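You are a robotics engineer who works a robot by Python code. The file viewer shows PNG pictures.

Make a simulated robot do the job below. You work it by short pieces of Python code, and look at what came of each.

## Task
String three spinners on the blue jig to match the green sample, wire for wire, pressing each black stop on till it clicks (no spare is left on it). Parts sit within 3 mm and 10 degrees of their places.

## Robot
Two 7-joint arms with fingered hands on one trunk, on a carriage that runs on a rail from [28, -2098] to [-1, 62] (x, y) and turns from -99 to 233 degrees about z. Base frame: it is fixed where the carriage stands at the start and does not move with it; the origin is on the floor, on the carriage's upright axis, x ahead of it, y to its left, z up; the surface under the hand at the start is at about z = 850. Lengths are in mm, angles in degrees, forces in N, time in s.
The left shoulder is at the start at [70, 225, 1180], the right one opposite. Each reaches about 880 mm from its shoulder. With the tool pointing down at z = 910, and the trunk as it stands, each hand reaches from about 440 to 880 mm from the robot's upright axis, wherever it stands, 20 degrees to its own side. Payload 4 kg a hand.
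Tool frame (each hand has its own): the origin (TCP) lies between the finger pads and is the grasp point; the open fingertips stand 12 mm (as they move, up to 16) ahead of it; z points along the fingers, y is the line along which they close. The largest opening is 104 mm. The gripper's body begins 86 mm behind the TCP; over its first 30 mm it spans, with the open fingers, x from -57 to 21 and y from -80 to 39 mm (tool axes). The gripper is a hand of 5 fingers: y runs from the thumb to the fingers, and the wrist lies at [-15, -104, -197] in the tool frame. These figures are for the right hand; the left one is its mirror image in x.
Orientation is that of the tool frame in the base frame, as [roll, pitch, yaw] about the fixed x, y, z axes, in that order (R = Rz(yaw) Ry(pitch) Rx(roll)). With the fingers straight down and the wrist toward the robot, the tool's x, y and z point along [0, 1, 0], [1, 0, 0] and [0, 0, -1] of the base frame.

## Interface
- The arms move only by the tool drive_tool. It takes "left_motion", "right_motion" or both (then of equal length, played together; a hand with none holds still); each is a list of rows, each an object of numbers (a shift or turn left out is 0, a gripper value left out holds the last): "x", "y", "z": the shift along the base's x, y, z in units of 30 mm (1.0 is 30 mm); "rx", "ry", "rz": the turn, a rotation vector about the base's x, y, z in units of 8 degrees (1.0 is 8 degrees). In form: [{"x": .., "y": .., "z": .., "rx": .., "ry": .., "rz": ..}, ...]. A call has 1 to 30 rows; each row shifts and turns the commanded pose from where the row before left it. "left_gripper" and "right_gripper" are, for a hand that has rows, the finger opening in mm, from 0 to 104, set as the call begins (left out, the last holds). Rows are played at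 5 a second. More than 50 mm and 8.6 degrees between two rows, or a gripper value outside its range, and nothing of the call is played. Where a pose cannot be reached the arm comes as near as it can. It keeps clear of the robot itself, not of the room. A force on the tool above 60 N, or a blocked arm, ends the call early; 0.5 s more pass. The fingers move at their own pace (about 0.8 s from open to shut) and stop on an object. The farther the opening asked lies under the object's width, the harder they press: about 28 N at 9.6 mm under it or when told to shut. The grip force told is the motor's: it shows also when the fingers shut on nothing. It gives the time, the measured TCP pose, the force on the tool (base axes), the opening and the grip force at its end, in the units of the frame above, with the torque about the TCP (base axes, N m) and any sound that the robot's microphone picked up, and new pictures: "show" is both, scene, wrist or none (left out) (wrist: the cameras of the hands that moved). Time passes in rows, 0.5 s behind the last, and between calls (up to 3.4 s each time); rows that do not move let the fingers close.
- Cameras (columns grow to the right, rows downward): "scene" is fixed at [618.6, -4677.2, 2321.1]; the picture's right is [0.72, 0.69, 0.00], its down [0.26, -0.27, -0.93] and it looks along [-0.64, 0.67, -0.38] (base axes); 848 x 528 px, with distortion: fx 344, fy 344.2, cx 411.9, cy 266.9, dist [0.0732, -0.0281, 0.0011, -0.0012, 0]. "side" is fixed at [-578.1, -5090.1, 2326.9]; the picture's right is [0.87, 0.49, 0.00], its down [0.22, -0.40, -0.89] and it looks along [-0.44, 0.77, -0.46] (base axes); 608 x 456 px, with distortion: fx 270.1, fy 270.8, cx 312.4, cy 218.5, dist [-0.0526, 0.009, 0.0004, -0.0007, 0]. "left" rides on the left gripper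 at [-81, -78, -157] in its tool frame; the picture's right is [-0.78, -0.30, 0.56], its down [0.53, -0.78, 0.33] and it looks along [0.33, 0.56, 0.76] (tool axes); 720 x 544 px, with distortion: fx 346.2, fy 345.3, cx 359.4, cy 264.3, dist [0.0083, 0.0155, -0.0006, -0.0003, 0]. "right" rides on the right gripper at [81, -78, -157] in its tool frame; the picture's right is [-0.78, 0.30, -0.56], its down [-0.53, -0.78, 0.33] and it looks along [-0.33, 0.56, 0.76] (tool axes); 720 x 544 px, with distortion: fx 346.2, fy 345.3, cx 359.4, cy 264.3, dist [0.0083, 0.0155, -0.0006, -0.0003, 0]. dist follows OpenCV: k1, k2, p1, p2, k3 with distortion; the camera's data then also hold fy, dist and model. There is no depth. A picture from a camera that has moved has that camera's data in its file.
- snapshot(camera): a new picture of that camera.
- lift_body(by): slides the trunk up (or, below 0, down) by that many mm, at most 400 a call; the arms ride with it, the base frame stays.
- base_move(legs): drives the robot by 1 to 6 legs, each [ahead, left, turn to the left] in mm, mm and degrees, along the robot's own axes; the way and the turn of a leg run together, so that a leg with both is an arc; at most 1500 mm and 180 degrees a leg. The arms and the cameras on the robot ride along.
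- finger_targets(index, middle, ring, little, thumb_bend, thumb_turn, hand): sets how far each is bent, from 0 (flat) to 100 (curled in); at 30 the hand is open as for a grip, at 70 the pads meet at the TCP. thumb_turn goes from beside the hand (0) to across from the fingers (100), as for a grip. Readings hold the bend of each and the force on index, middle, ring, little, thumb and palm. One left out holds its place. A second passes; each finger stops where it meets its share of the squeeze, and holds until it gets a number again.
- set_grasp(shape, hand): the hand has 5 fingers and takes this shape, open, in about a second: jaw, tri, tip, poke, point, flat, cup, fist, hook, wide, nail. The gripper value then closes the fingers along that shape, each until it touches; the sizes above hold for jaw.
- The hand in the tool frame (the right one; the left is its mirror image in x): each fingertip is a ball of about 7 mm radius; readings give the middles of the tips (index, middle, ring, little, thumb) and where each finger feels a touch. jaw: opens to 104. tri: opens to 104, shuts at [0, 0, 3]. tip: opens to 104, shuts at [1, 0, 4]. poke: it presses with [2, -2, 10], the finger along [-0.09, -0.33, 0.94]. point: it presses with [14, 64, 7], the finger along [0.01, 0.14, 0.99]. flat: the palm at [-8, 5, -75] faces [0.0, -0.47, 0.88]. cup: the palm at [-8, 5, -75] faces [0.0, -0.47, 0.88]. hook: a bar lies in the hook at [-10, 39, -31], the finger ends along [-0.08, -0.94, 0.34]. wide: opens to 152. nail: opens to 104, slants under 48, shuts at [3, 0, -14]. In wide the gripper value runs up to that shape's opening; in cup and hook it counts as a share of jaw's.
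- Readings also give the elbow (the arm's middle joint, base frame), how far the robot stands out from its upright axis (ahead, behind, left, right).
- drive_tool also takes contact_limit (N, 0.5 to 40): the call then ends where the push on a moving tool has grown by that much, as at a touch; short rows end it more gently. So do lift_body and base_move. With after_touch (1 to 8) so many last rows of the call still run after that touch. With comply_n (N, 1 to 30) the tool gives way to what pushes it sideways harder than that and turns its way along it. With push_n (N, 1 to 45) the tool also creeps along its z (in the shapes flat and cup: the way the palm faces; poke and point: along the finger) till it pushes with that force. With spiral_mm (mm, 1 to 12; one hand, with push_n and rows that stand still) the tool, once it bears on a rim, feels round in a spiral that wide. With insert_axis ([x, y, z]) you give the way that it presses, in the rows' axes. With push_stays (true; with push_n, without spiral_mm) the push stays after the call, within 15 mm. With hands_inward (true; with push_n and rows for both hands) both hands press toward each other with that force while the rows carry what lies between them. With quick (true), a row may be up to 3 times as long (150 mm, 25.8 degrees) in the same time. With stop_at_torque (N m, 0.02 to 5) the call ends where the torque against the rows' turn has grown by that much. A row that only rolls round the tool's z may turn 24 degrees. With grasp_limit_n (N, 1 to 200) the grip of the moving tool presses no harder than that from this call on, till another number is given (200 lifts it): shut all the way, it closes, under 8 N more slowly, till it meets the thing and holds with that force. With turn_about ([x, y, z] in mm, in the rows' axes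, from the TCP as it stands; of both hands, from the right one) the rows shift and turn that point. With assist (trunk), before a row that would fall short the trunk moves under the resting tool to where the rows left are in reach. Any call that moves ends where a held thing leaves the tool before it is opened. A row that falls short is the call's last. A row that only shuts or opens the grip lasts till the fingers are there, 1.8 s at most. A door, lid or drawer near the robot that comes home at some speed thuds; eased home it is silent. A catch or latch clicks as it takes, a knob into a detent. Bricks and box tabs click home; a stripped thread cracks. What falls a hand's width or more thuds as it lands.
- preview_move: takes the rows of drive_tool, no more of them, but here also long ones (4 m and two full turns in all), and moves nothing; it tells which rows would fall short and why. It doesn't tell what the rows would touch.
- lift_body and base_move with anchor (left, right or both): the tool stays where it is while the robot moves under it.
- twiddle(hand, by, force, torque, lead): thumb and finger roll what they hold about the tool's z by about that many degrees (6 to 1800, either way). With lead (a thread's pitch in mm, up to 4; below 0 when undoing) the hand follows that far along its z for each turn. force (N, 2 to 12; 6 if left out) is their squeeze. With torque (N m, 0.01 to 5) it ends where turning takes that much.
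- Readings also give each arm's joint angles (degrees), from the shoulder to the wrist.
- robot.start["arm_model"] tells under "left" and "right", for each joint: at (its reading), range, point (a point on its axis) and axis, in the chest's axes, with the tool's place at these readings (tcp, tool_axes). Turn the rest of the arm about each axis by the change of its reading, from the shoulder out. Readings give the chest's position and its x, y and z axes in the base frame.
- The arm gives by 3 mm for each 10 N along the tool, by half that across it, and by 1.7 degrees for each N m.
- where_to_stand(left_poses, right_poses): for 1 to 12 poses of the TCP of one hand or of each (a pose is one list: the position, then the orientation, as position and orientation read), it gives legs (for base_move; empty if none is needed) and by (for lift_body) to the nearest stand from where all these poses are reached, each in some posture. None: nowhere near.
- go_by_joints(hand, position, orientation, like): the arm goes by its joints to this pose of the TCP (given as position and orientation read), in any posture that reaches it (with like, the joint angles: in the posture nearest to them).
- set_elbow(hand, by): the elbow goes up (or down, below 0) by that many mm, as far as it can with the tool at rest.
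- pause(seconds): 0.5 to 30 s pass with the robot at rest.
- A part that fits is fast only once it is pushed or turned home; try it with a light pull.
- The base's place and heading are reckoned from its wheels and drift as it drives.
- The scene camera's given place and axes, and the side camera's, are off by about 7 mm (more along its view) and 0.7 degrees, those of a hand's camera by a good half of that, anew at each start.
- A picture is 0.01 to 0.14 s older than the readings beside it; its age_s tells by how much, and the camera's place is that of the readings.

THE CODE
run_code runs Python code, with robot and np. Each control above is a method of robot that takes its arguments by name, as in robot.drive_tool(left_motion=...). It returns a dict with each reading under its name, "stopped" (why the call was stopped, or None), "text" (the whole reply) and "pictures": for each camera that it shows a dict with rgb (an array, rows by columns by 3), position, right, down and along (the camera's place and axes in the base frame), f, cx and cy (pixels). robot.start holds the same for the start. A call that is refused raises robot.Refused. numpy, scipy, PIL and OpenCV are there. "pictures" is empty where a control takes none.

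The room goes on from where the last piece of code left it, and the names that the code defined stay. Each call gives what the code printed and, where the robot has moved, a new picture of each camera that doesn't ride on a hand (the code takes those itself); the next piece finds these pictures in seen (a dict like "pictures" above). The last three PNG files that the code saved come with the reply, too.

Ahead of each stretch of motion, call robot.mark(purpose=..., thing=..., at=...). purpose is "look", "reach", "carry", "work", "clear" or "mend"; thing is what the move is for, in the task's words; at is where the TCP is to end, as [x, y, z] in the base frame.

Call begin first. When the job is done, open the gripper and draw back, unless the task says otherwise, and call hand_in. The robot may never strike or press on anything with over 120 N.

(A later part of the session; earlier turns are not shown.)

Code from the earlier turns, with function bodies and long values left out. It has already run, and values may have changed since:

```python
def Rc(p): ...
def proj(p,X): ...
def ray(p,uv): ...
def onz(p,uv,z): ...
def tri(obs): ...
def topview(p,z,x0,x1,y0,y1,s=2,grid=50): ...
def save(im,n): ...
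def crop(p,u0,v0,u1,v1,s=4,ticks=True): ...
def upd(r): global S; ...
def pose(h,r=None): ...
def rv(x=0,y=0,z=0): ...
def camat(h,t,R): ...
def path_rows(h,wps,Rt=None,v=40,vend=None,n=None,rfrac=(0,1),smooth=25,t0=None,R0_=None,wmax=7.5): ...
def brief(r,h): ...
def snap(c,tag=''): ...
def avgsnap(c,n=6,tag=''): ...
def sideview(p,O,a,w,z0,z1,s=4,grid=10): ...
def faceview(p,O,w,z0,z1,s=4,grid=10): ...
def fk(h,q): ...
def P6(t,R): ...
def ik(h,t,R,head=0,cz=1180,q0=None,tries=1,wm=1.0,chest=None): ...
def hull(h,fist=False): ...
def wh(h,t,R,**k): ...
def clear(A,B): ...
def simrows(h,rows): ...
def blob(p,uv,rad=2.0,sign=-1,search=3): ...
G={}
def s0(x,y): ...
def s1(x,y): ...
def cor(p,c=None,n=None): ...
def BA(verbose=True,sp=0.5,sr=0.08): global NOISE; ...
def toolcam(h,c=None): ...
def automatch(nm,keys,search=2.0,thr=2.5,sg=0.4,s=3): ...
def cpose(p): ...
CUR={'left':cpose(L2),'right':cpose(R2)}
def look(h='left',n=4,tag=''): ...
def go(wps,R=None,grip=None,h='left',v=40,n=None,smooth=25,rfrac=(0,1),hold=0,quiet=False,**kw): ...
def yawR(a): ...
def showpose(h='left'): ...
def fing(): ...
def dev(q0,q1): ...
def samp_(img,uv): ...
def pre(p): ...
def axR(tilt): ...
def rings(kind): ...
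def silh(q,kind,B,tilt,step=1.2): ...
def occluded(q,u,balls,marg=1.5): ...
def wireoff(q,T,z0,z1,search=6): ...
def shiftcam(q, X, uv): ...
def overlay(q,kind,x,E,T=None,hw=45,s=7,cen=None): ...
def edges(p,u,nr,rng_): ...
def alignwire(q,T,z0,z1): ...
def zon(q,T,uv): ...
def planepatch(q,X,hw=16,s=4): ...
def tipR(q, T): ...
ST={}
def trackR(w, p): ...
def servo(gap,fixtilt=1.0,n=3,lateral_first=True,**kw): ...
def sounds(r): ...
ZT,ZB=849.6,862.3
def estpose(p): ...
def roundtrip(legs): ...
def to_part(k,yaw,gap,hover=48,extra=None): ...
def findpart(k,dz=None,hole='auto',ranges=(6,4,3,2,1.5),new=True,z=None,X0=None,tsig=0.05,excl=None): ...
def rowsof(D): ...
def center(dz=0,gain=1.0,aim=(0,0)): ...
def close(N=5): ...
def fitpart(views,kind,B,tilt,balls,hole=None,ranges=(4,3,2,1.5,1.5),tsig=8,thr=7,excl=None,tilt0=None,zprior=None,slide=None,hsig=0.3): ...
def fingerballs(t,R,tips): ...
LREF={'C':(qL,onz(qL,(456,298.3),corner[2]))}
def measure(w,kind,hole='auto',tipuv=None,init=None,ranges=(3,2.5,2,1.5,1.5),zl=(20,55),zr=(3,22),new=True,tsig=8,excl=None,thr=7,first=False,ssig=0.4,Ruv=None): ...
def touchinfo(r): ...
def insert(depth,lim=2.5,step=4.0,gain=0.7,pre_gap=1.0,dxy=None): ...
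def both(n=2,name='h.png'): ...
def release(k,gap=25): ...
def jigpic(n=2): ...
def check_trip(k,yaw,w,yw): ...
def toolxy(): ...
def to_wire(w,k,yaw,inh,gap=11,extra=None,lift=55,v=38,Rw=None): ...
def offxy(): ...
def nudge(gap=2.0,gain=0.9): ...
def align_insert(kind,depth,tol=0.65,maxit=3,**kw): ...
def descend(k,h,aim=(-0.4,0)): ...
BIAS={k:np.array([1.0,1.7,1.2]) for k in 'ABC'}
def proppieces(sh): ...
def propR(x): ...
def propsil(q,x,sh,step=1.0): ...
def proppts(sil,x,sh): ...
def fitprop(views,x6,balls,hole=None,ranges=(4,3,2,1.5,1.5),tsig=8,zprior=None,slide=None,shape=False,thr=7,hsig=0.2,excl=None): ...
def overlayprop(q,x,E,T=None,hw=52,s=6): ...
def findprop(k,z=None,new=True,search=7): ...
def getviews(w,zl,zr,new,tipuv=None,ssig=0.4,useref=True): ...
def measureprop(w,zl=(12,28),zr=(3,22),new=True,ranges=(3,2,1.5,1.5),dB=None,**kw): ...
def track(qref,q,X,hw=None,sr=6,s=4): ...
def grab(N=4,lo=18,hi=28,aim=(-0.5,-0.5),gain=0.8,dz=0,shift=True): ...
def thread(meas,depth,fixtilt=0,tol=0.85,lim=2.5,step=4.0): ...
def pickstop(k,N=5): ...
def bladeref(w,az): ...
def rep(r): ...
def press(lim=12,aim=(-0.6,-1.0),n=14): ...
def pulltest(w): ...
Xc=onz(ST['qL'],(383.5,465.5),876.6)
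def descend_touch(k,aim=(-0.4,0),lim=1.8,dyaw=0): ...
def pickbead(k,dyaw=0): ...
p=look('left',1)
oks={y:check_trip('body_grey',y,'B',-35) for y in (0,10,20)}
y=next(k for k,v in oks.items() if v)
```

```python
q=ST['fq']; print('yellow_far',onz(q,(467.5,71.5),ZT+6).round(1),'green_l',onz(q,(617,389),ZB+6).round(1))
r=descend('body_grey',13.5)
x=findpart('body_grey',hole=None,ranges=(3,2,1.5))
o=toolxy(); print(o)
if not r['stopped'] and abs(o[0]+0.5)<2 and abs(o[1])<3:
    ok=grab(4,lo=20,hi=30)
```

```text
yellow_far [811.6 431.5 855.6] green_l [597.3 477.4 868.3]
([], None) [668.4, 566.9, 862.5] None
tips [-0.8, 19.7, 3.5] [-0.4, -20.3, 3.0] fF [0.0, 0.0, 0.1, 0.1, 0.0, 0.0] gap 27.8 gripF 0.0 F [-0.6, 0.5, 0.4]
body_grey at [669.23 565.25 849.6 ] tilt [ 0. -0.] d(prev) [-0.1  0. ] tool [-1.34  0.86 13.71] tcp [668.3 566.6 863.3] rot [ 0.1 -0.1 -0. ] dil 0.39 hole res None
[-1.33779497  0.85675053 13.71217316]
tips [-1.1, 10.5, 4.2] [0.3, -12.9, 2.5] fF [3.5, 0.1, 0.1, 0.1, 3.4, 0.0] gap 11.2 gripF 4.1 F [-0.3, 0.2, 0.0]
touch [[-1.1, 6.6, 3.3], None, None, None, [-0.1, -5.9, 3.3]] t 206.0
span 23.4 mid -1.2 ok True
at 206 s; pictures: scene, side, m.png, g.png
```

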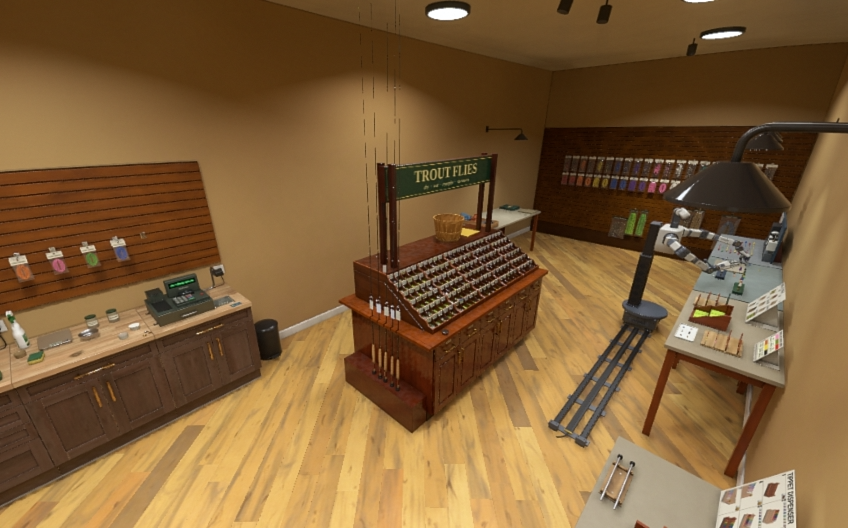

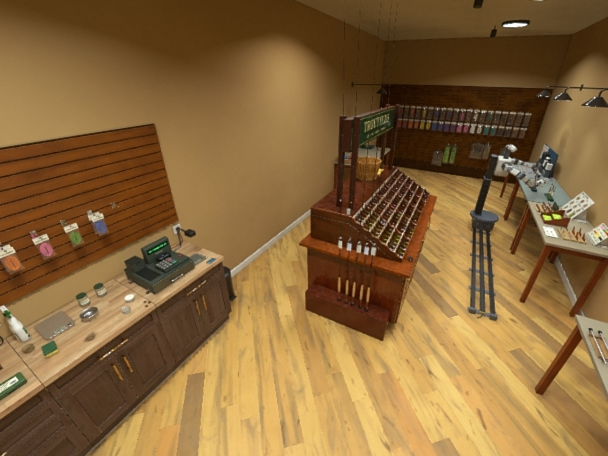

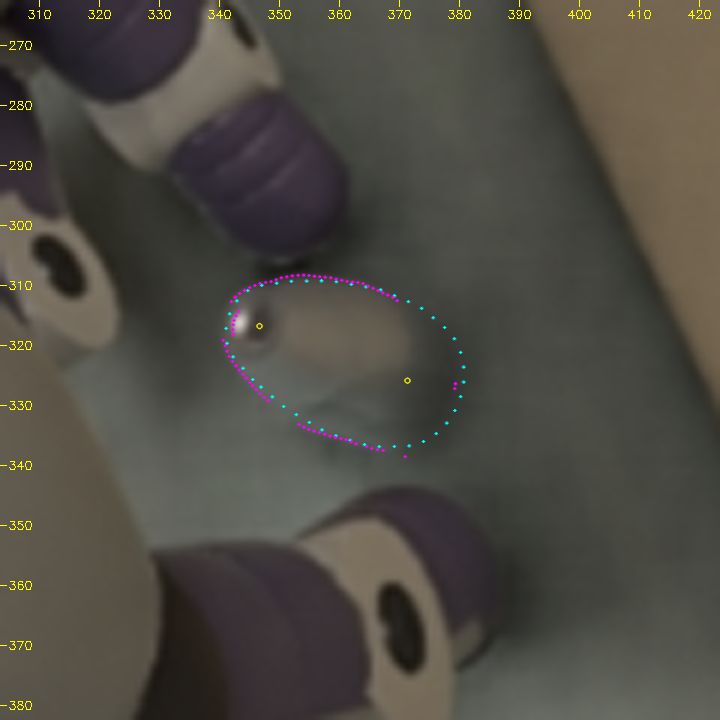

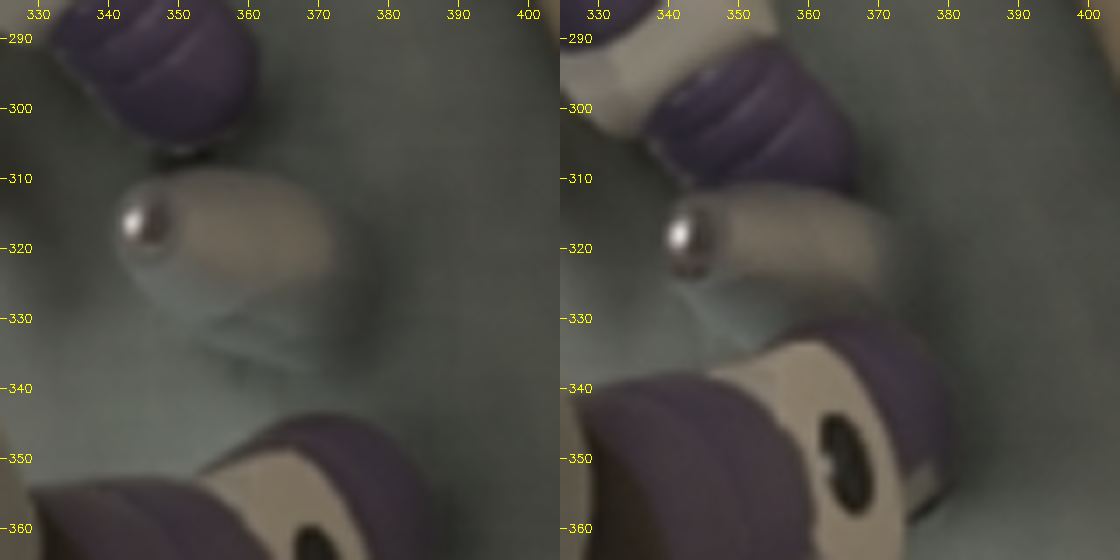

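```python
ok=to_wire('B','body_grey',-35,[-0.3,-0.8,13.6],v=38)
x=measure('B','body',hole=None,ranges=(5,4,3,2,1.5))
save(np.hstack([crop(ST['pL'],330,295,400,365,9),crop(ST['pR'],75,255,145,325,9)]),'h.png')
```

```text
left t 210.8 stop None pos [541.1, -1.1, 1061.3] ori [-179.8, -0.1, 55.2] F [0.2, 0.5, 0.1] gap 9.3 gripF 4.1
{'left_touch': [[-0.6, 6.9, 3.9], None, None, None, [-1.0, -4.4, 2.7]]}
[100.2, 29.7, -88.7, 105.8, 74.5, -66.8, 46.3]
tips [-0.1, 12.6, 3.5] [-1.0, -10.8, 4.1] fF [3.7, 0.1, 0.0, 0.0, 3.7, 0.1] gap 9.3 gripF 4.1 F [0.2, 0.5, 0.1]
off [ 1.04 -0.53 11.88] tilt [ 0.5 -1.7] sd [0.15 0.16 0.08 0.51 0.61] dil,slide [ 0.03  0.05 -0.13] inhand [-0.1  0.9 13.1] | Rshift [-0.07 -0.01] -0.11 L 0.97 -0.05 hole res None
at 211 s; pictures: scene, side, m.png, h.png
```

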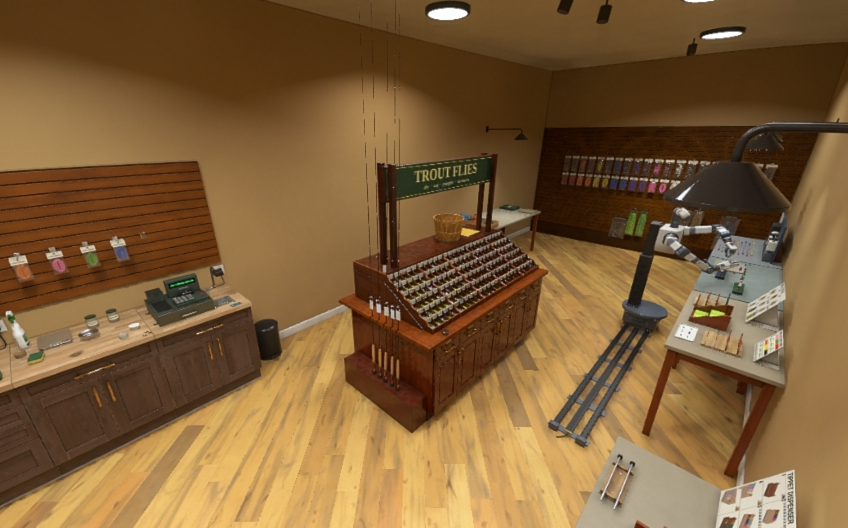

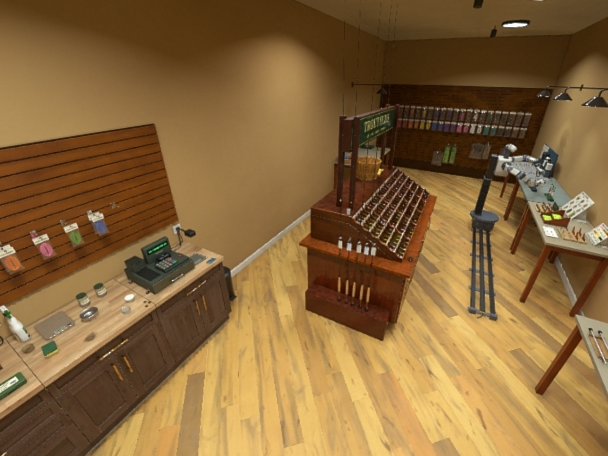

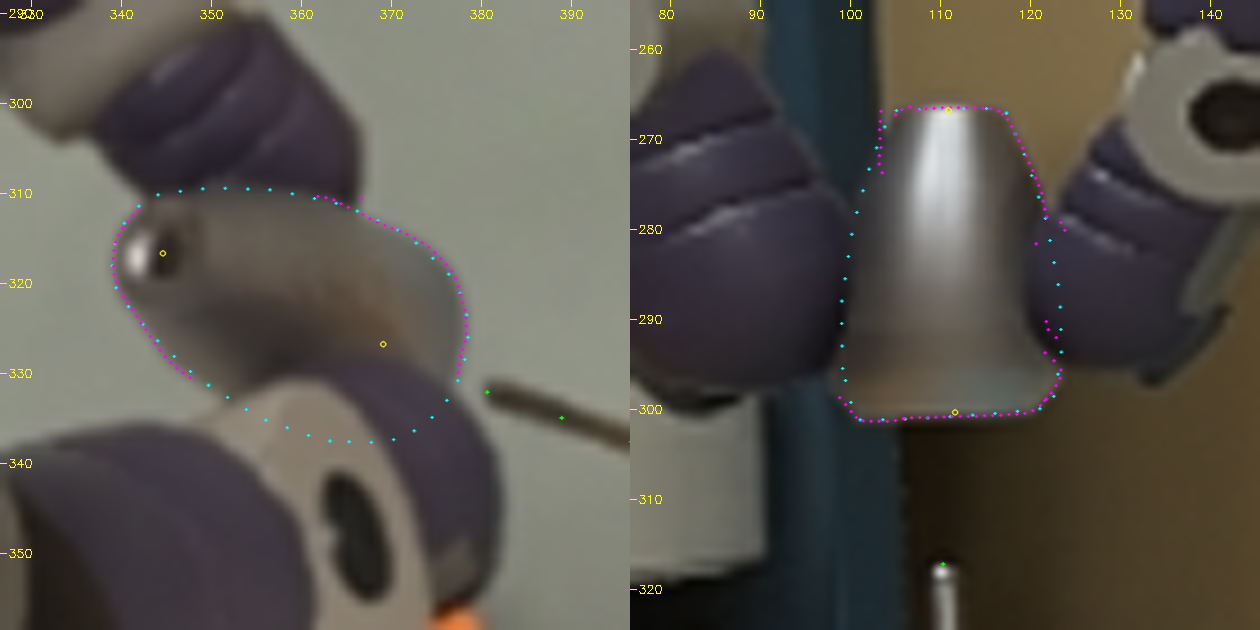

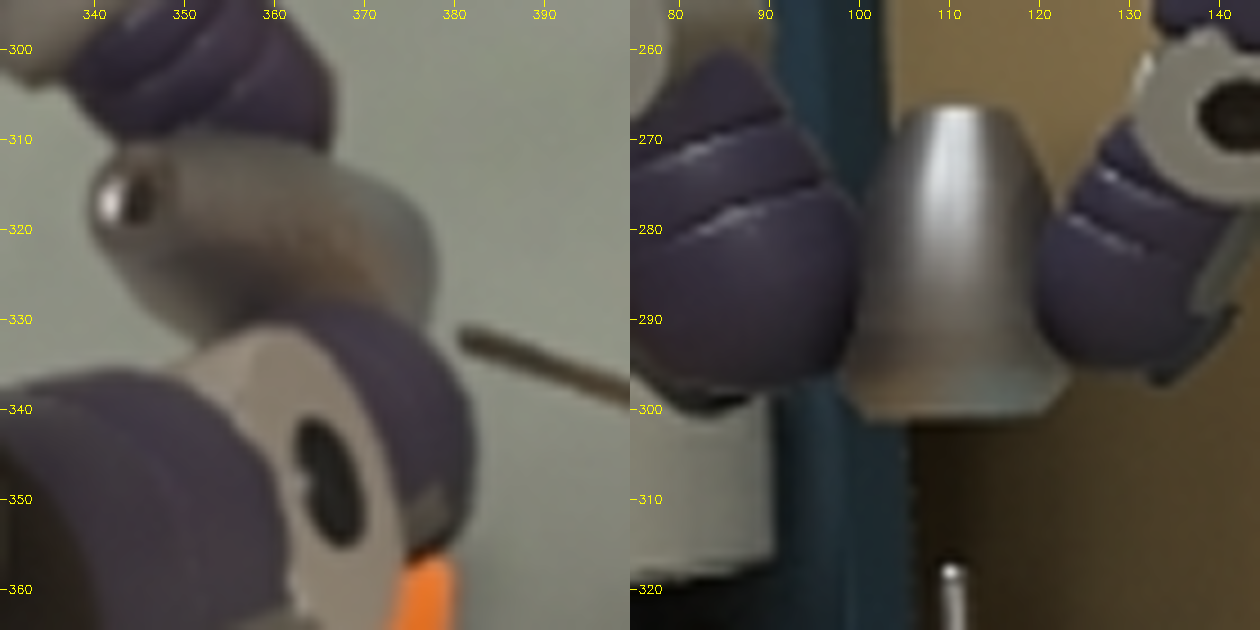

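```python
servo(2.5,fixtilt=0.5,quiet=True)
x=measure('B','body',hole=None)
save(np.hstack([crop(ST['pL'],330,295,400,365,9),crop(ST['pR'],75,270,145,340,9)]),'h.png')
```

```text
{'left_touch': [[-1.1, 6.4, 4.2], None, None, None, [-0.4, -4.9, 2.8]]}
off [0.22 1.51 2.61] tilt [ 0.6 -1.2] sd [0.17 0.16 0.09 0.59 0.72] dil,slide [0.11 0.06 0.32] inhand [-0.1  0.6 12.9] | Rshift [-0.21  0.03] -0.03 L 0.83 1.81 hole res None
at 212 s; pictures: scene, side, m.png, h.png
```

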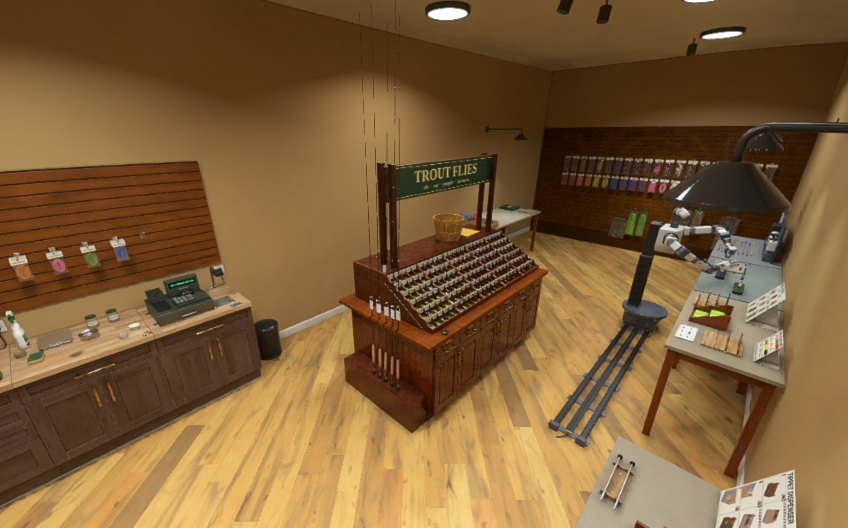

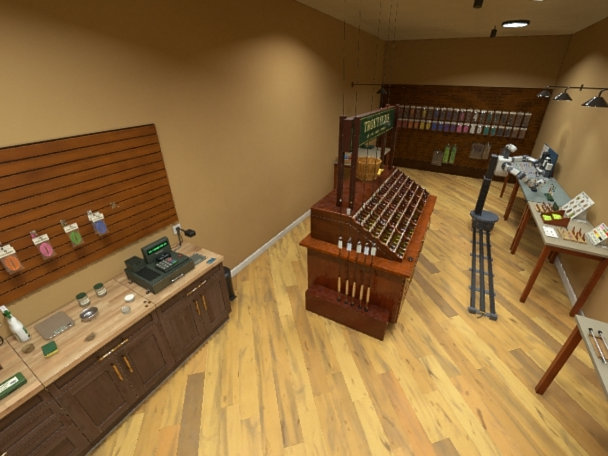

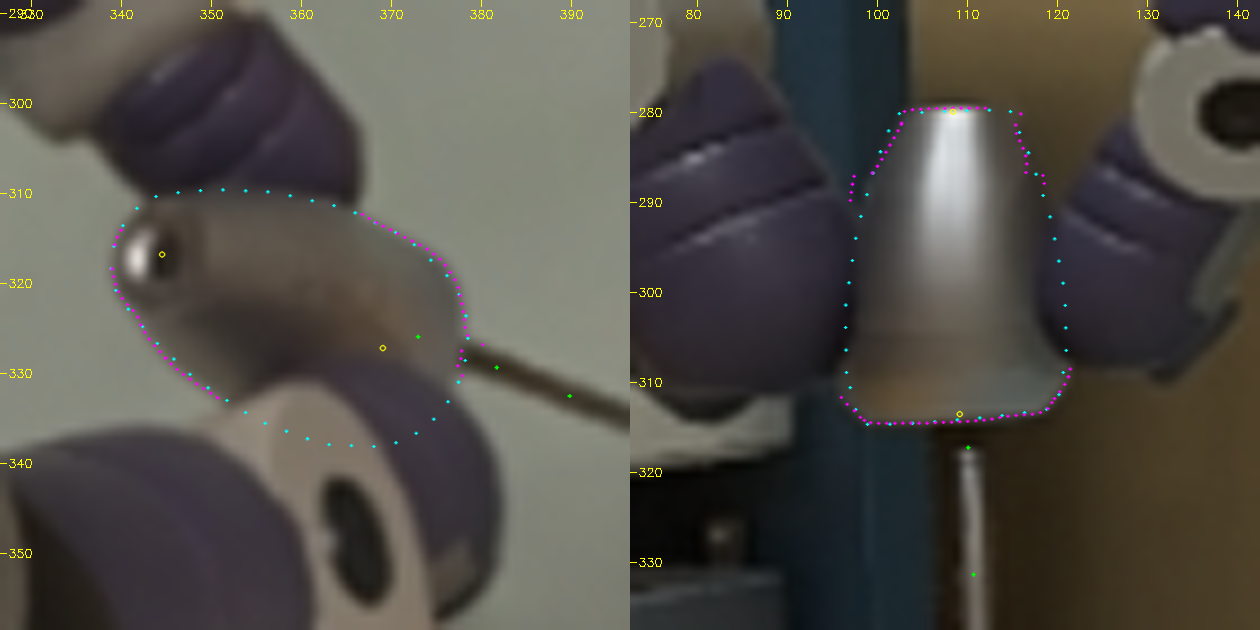

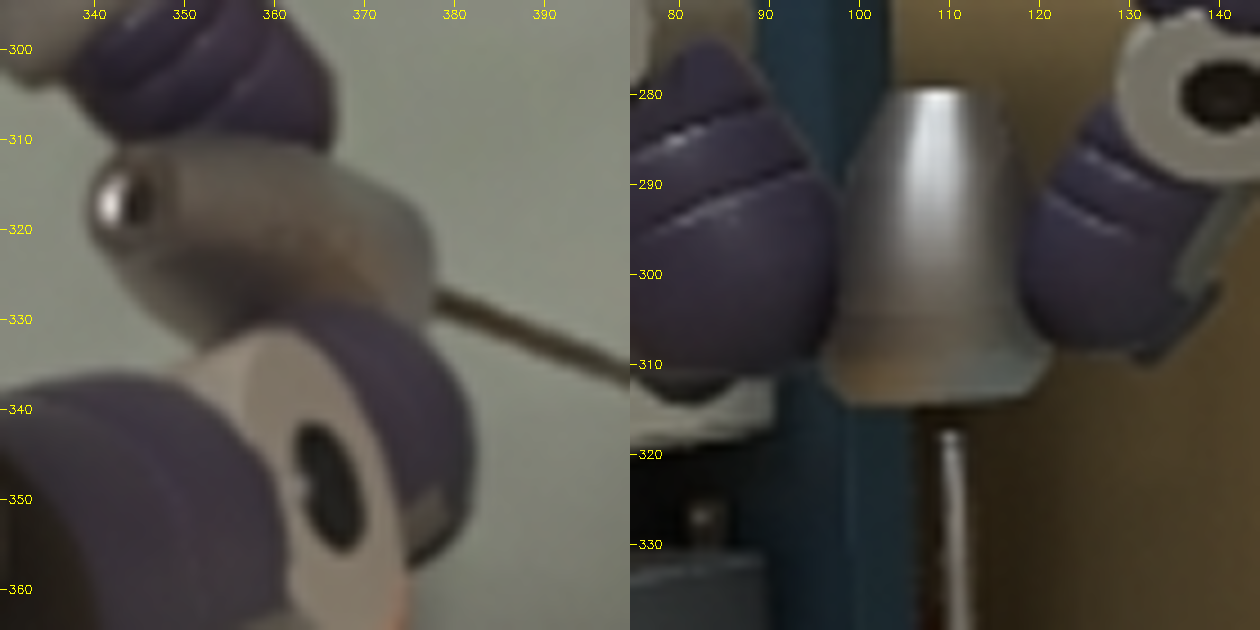

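```python
upd(robot.drive_tool(left_motion=rowsof([[0.15,-1.15,-0.6]])))
x=measure('B','body',hole=None)
o=offxy()[:2]+[-0.35,0]; print(o)
if np.linalg.norm(o)<0.85: r=insert(27,dxy=-0.55*o)
```

```text
off [0.68 0.38 1.3 ] tilt [ 0.3 -2.1] sd [0.17 0.16 0.07 0.55 0.7 ] dil,slide [ 0.26 -0.01 -0.28] inhand [ 0.1  0.5 12.8] | Rshift [-0.27 -0.02] -0.05 L 0.87 1.69 hole res None
[0.33272245 0.3808325 ]
left t 214.7 stop None pos [539.5, -1.0, 1022.4] ori [179.8, 0.5, 55.2] F [0.2, -0.3, 0.0] gap 7.4 gripF 4.1
([], None)
tips [-0.6, 10.8, 3.7] [0.2, -10.4, 3.5] fF [3.7, 0.0, 0.1, 0.0, 3.8, 0.0] gap 7.4 gripF 4.1 F [0.2, -0.3, 0.0]
at 215 s; pictures: scene, side, m.png, h.png
```

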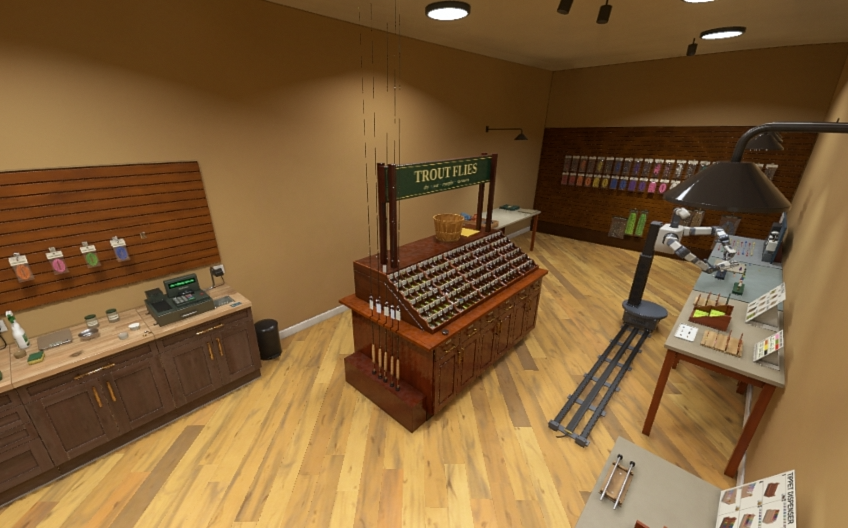

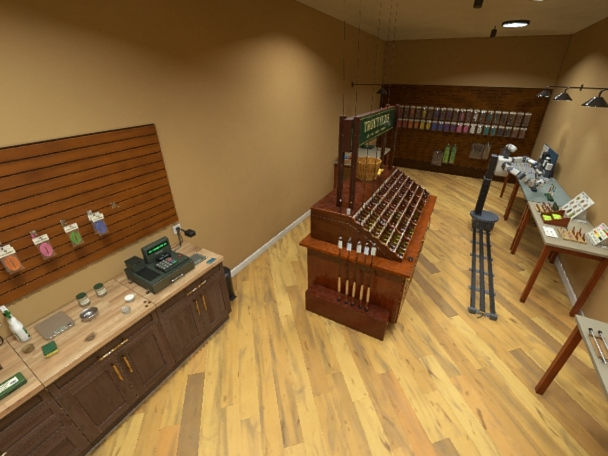

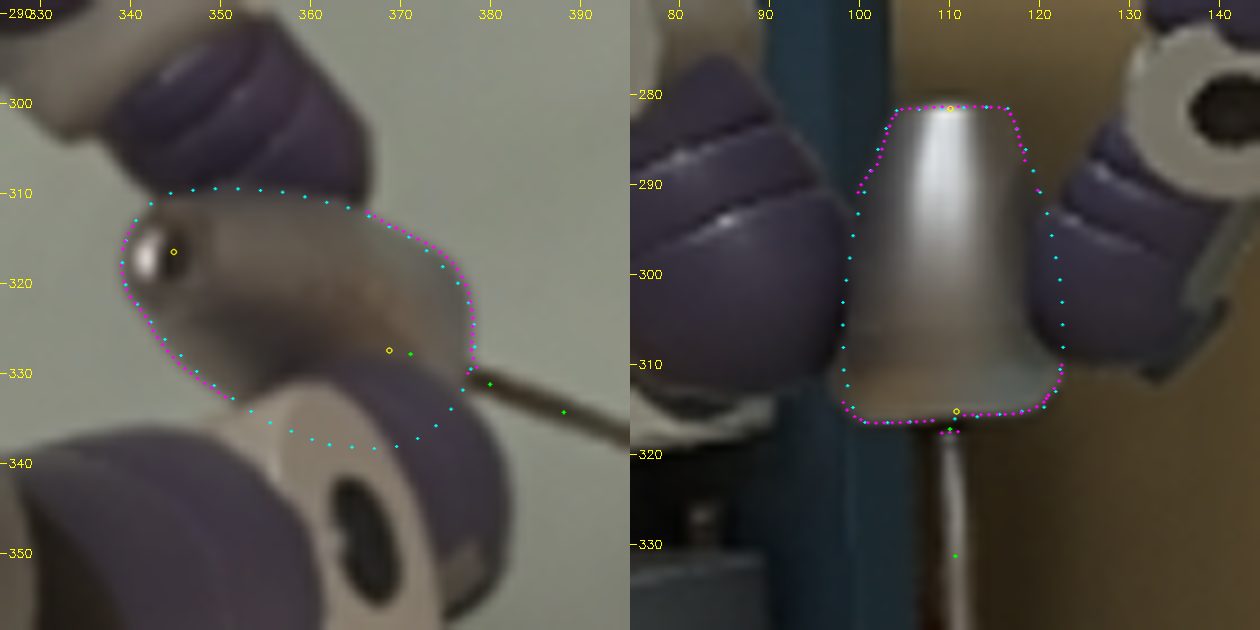

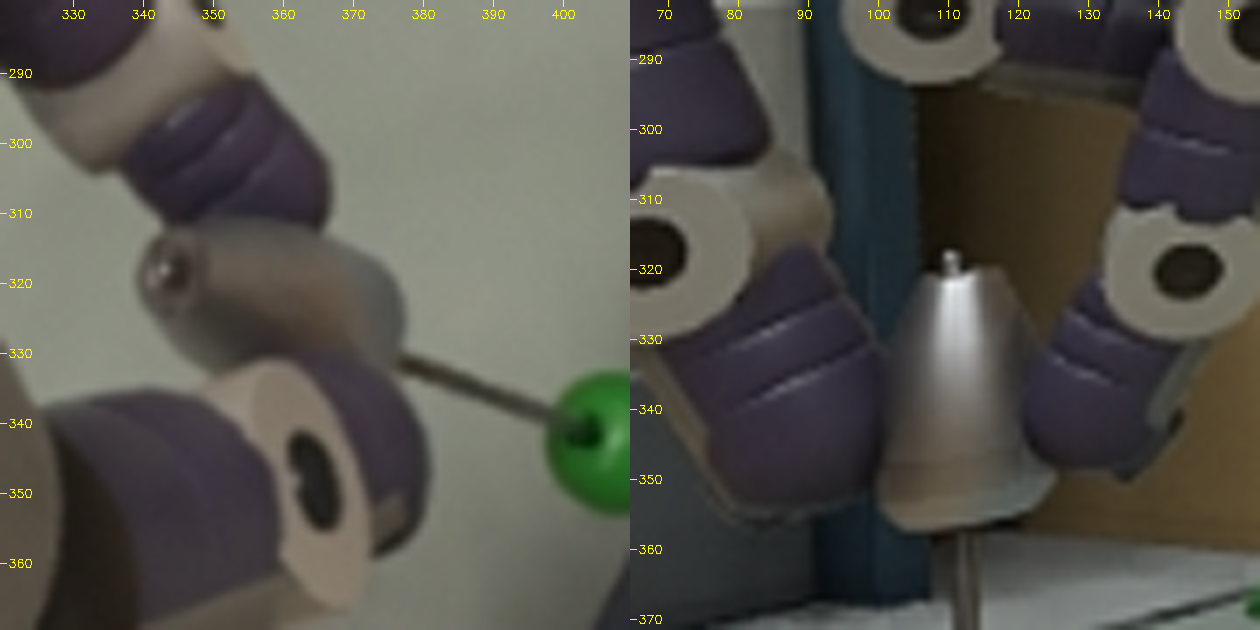

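```python
release('body_grey',25)
p=look('left',1); CUR['left']=estpose(p); jigpic()
oks={y:check_trip('blue_n',y,'B',-35) for y in (-10,0,15)}
y=next(k for k,v in oks.items() if v)
to_part('blue_n',y,24,hover=30)
x=findpart('blue_n')
save(ST['pL']['rgb'],'l.png')
```

```text
released ([], None) []
trip blue_n -10 every row is in reach
trip blue_n 0 every row is in reach
trip blue_n 15 every row is in reach
left t 220.6 stop None pos [504.3, 596.5, 881.2] ori [179.7, 0.2, 79.9] F [0.2, 0.1, 0.3] gap 22.8 gripF 0.1
[77.5, 87.5, -94.7, 79.3, 111.1, -38.8, -29.4]
blue_n at [505.12 595.58 849.6 ] tilt [ 0. -0.] d(prev) [0.7 0.1] tool [ 0.09  0.47 31.47] tcp [504.5 595.8 881.1] rot [ -0.4  -0.2 -10.1] dil 0.17 hole res [-0.6  0.2]
at 221 s; pictures: scene, side, r.png, m.png, l.png
```

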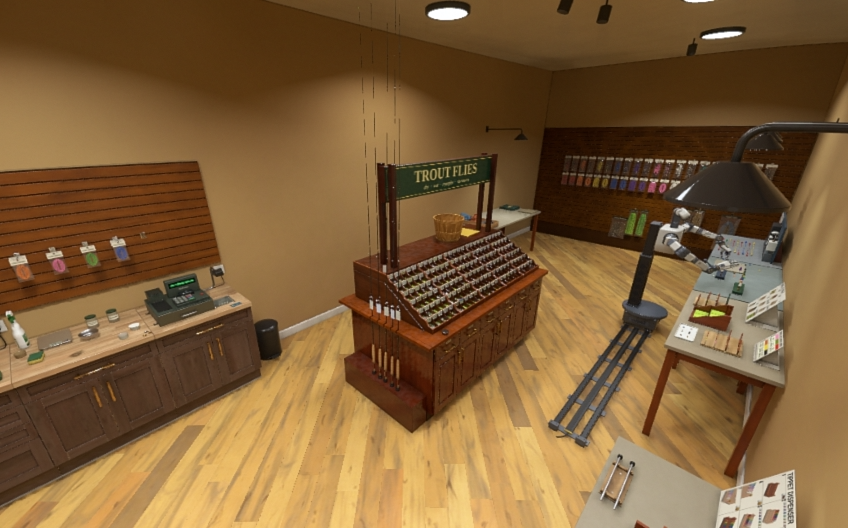

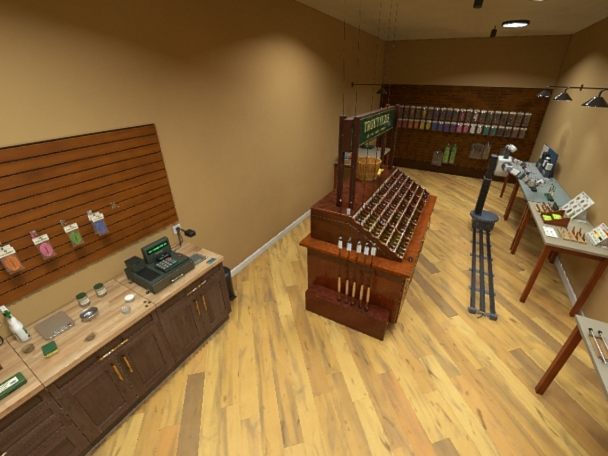

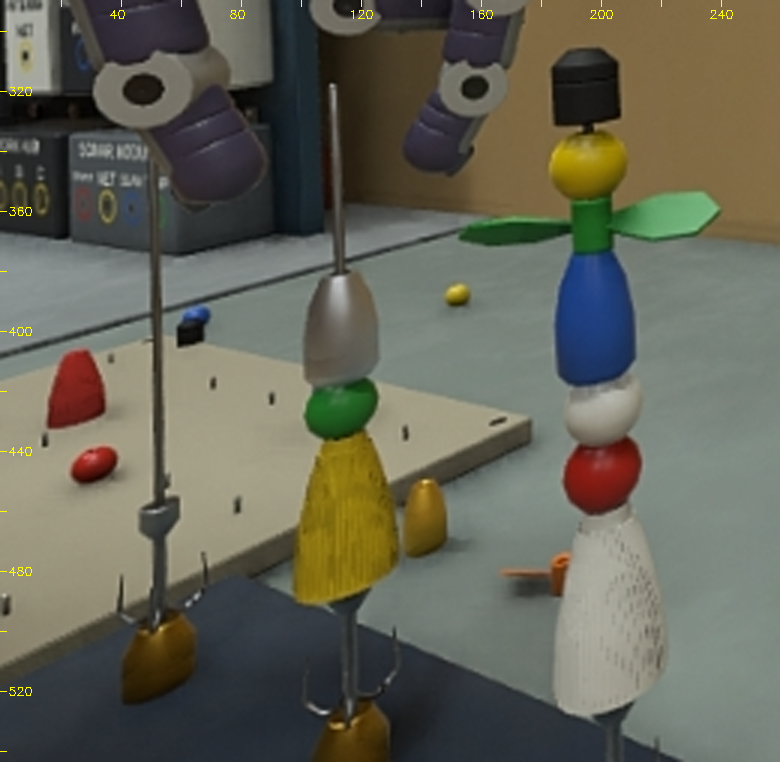

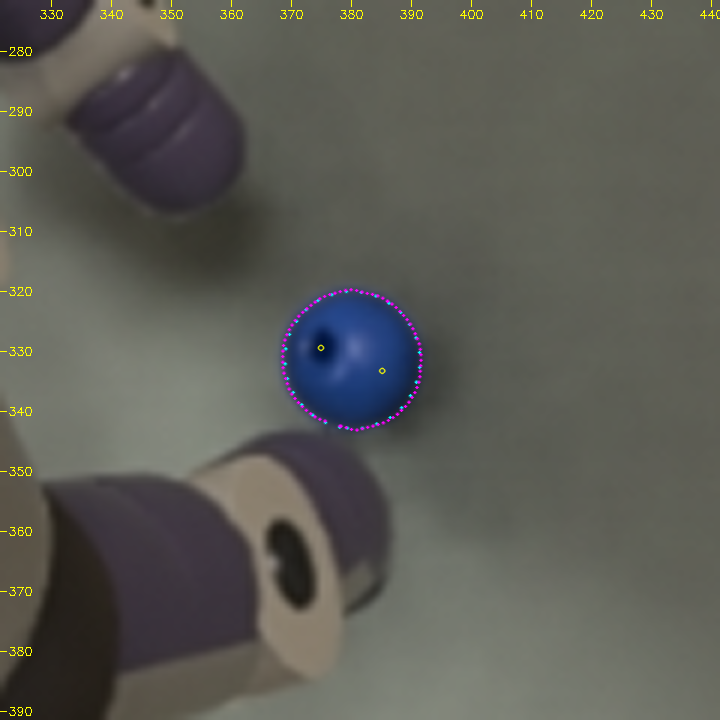

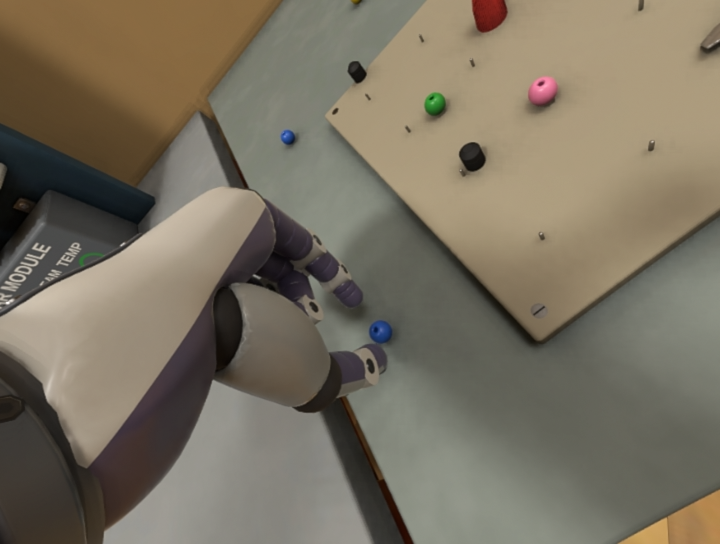

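```python
ok=pickbead('blue_n')
```

```text
([], "stopped in row 6 (left hand): the force on the tool changed by as much as was asked; the commanded pose now lies on the row's line, as far along as the tool got") [505.6, 594.6, 861.8] None
tips [-0.2, 18.9, 3.8] [0.0, -20.1, 3.5] fF [0.1, 0.0, 0.1, 0.0, 0.1, 0.0] gap 23.1 gripF 0.0 F [0.3, -0.1, -0.1]
blue_n at [504.24 594.19 849.6 ] tilt [-0. -0.] d(prev) [-0.9 -1.4] tool [-1.34 -1.04 12.2 ] tcp [505.4 595.4 861.8] rot [ -0.3  -0.3 -10. ] dil 0.09 hole res [-0.7 -0.1]
tips [-1.6, 10.1, 4.6] [0.0, -12.3, 3.8] fF [3.5, 0.0, 0.1, 0.0, 4.7, 0.0] gap 4.6 gripF 3.4 F [-1.5, 0.0, 2.2]
touch [[-2.0, 5.8, 5.7], None, None, None, [-0.6, -10.0, 8.0]] t 223.6
span 22.4 mid -1.1 ok True
at 224 s; pictures: scene, side, m.png, g.png
```

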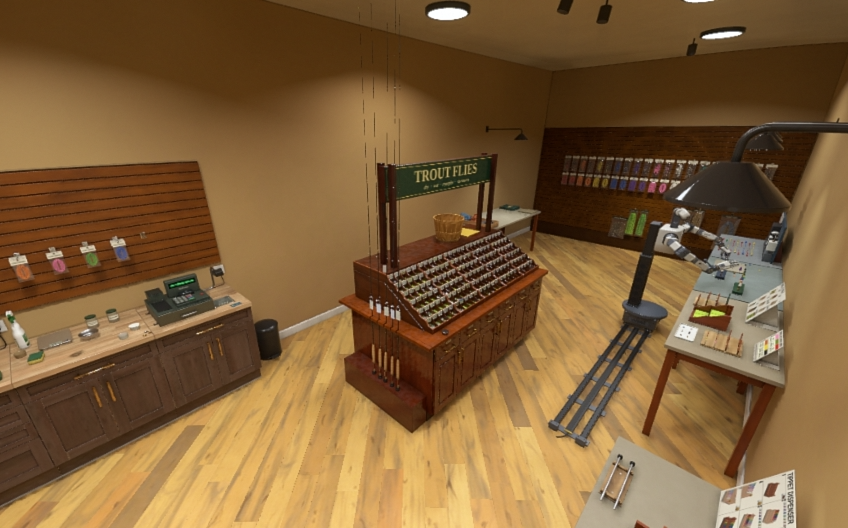

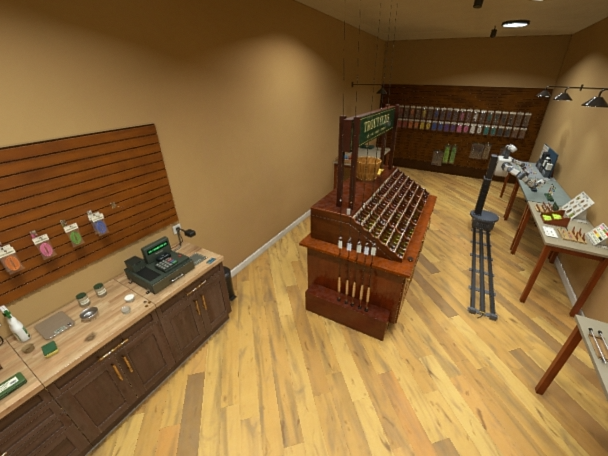

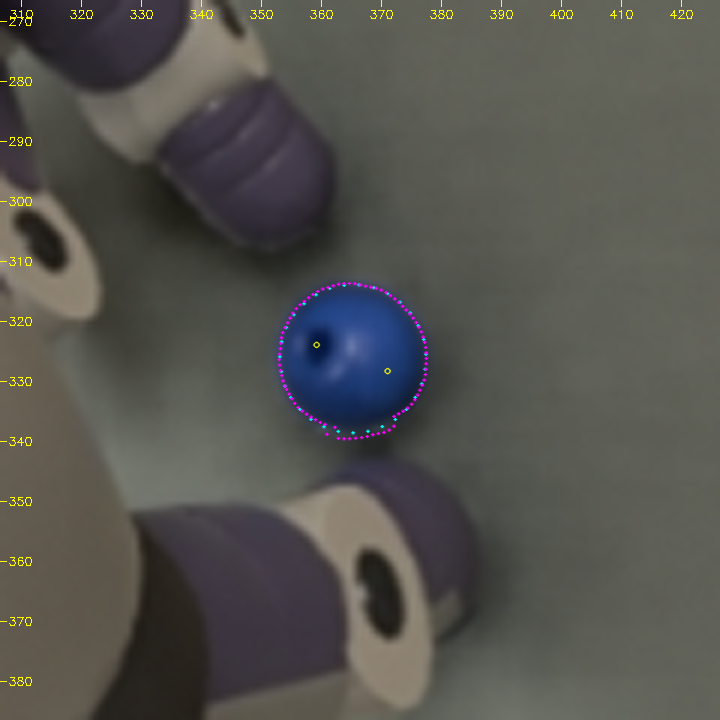

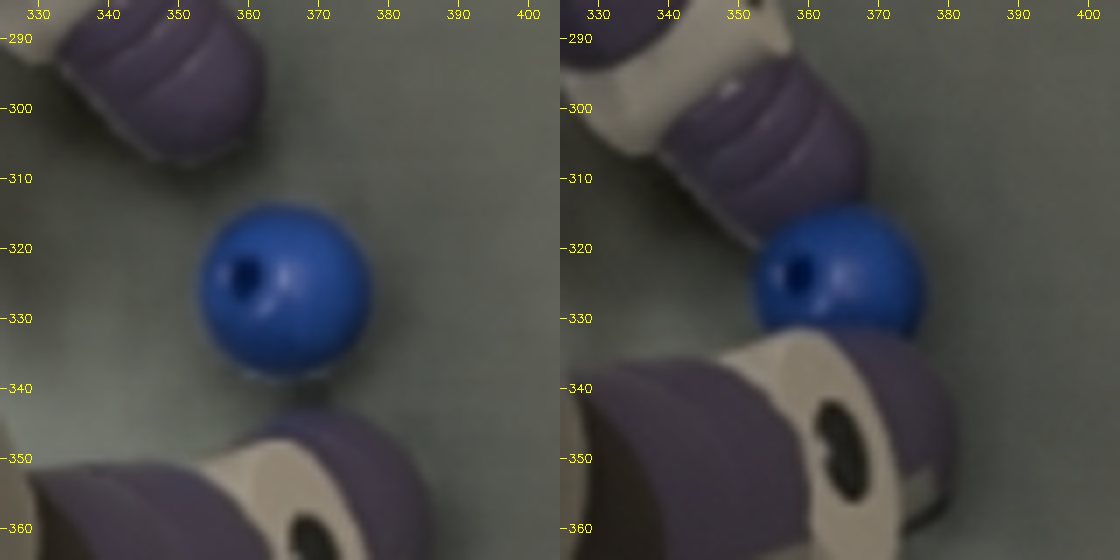

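```python
ok=to_wire('B','blue_n',-35,[-1,-0.5,12.6],v=38)
x=measure('B','bead',ranges=(5,4,3,2,1.5),zl=(12,36))
```

```text
left t 228.4 stop None pos [541.1, 1.4, 1058.9] ori [-179.9, -0.2, 54.6] F [-0.3, 0.1, -0.4] gap 7.6 gripF 3.4
{'left_touch': [[-0.7, 5.6, 4.5], None, None, None, [-0.3, -5.9, 4.5]]}
[96.7, 30.0, -84.4, 106.0, 72.9, -69.6, 44.4]
tips [-1.6, 10.1, 4.6] [-1.0, -12.1, 2.7] fF [3.2, 0.0, 0.0, 0.0, 3.3, 0.1] gap 7.6 gripF 3.4 F [-0.3, 0.1, -0.4]
off [-0.54  1.66  9.24] tilt [-3.  -0.6] sd [0.26 0.23 0.08 2.   1.68] dil,slide [0.1  0.47 0.35] inhand [-0.8  0.1 12.6] | Rshift [-0.06  0.09] -0.03 L 0.83 1.36 hole res [-0.1  0.2]
at 228 s; pictures: scene, side, m.png
```

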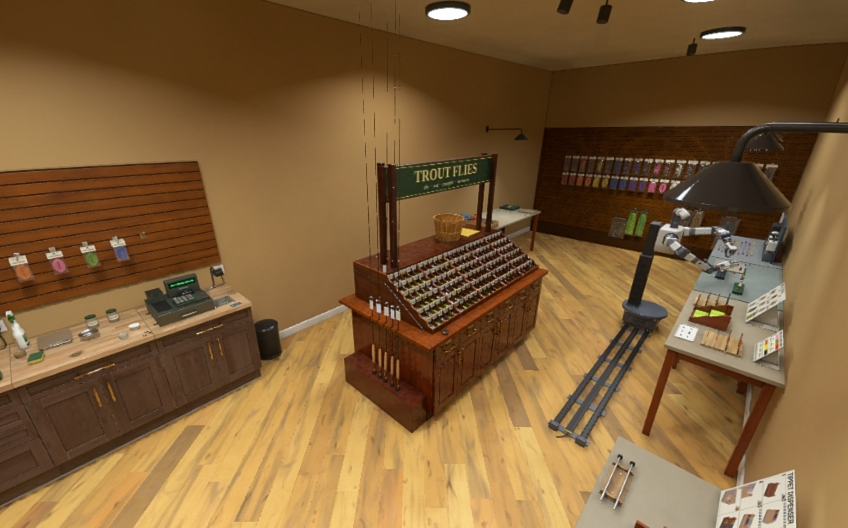

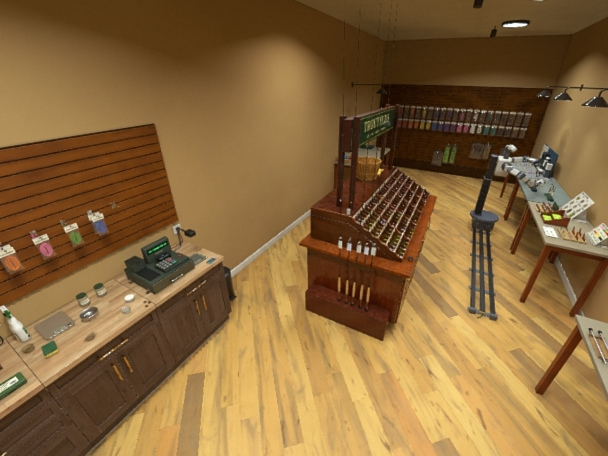

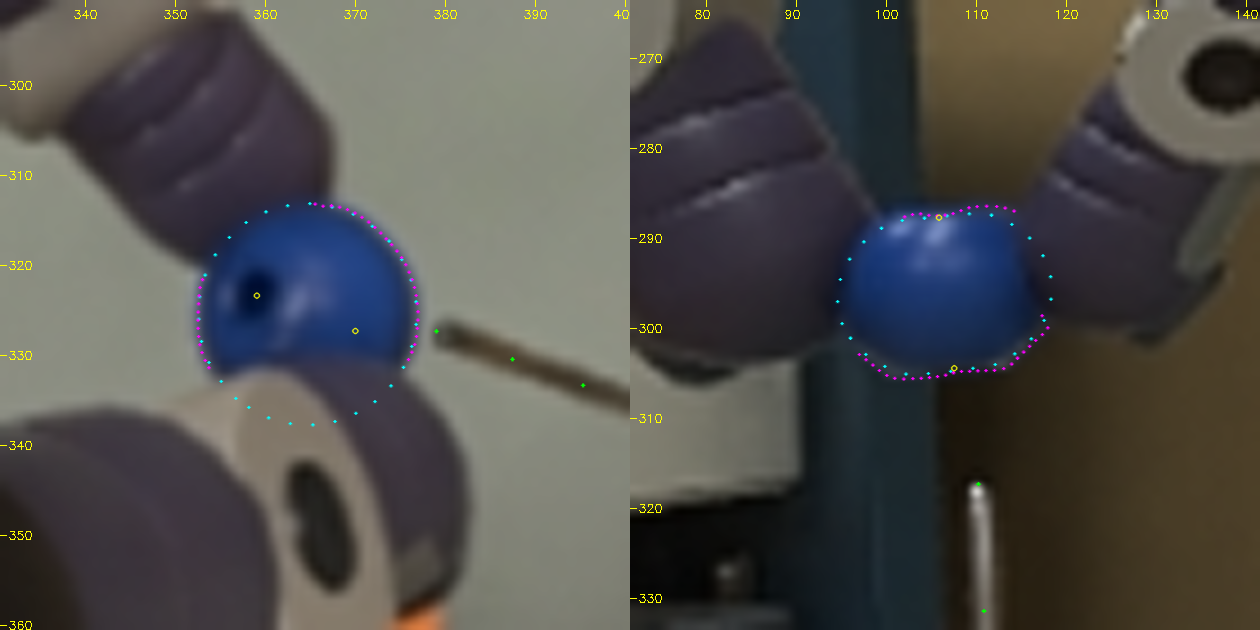

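```python
r=thread(lambda: measure('B','bead',zl=(14,36)),16)
```

```text
{'left_touch': [[-0.9, 5.7, 4.7], None, None, None, [0.2, -6.1, 4.1]]}
off [1.06 0.11 3.59] tilt [-1.6 -2.4] sd [0.28 0.23 0.07 2.04 1.56] dil,slide [ 0.07  0.27 -0.31] inhand [-1.1 -0.6 11.8] | Rshift [-0.    0.06] -0.12 L 0.95 1.13 hole res [-0.2 -0. ]
off [-0.03  0.34  1.43] tilt [-2.1 -2.7] sd [0.27 0.23 0.08 1.99 1.65] dil,slide [0.14 0.57 0.07] inhand [-0.7 -0.3 12.5] | Rshift [0.02 0.08] -0.15 L 0.91 1.06 hole res [ 0.1 -0.1]
left t 231.7 stop None pos [542.5, -1.8, 1033.5] ori [-179.8, -0.2, 54.6] F [1.0, 0.6, -0.5] gap 6.6 gripF 3.3
([], None)
tips [-1.6, 10.1, 4.6] [0.0, -11.8, 3.0] fF [3.0, 0.1, 0.0, 0.0, 3.2, 0.0] gap 6.6 gripF 3.3 F [1.0, 0.6, -0.5]
at 232 s; pictures: scene, side, m.png, h.png
```

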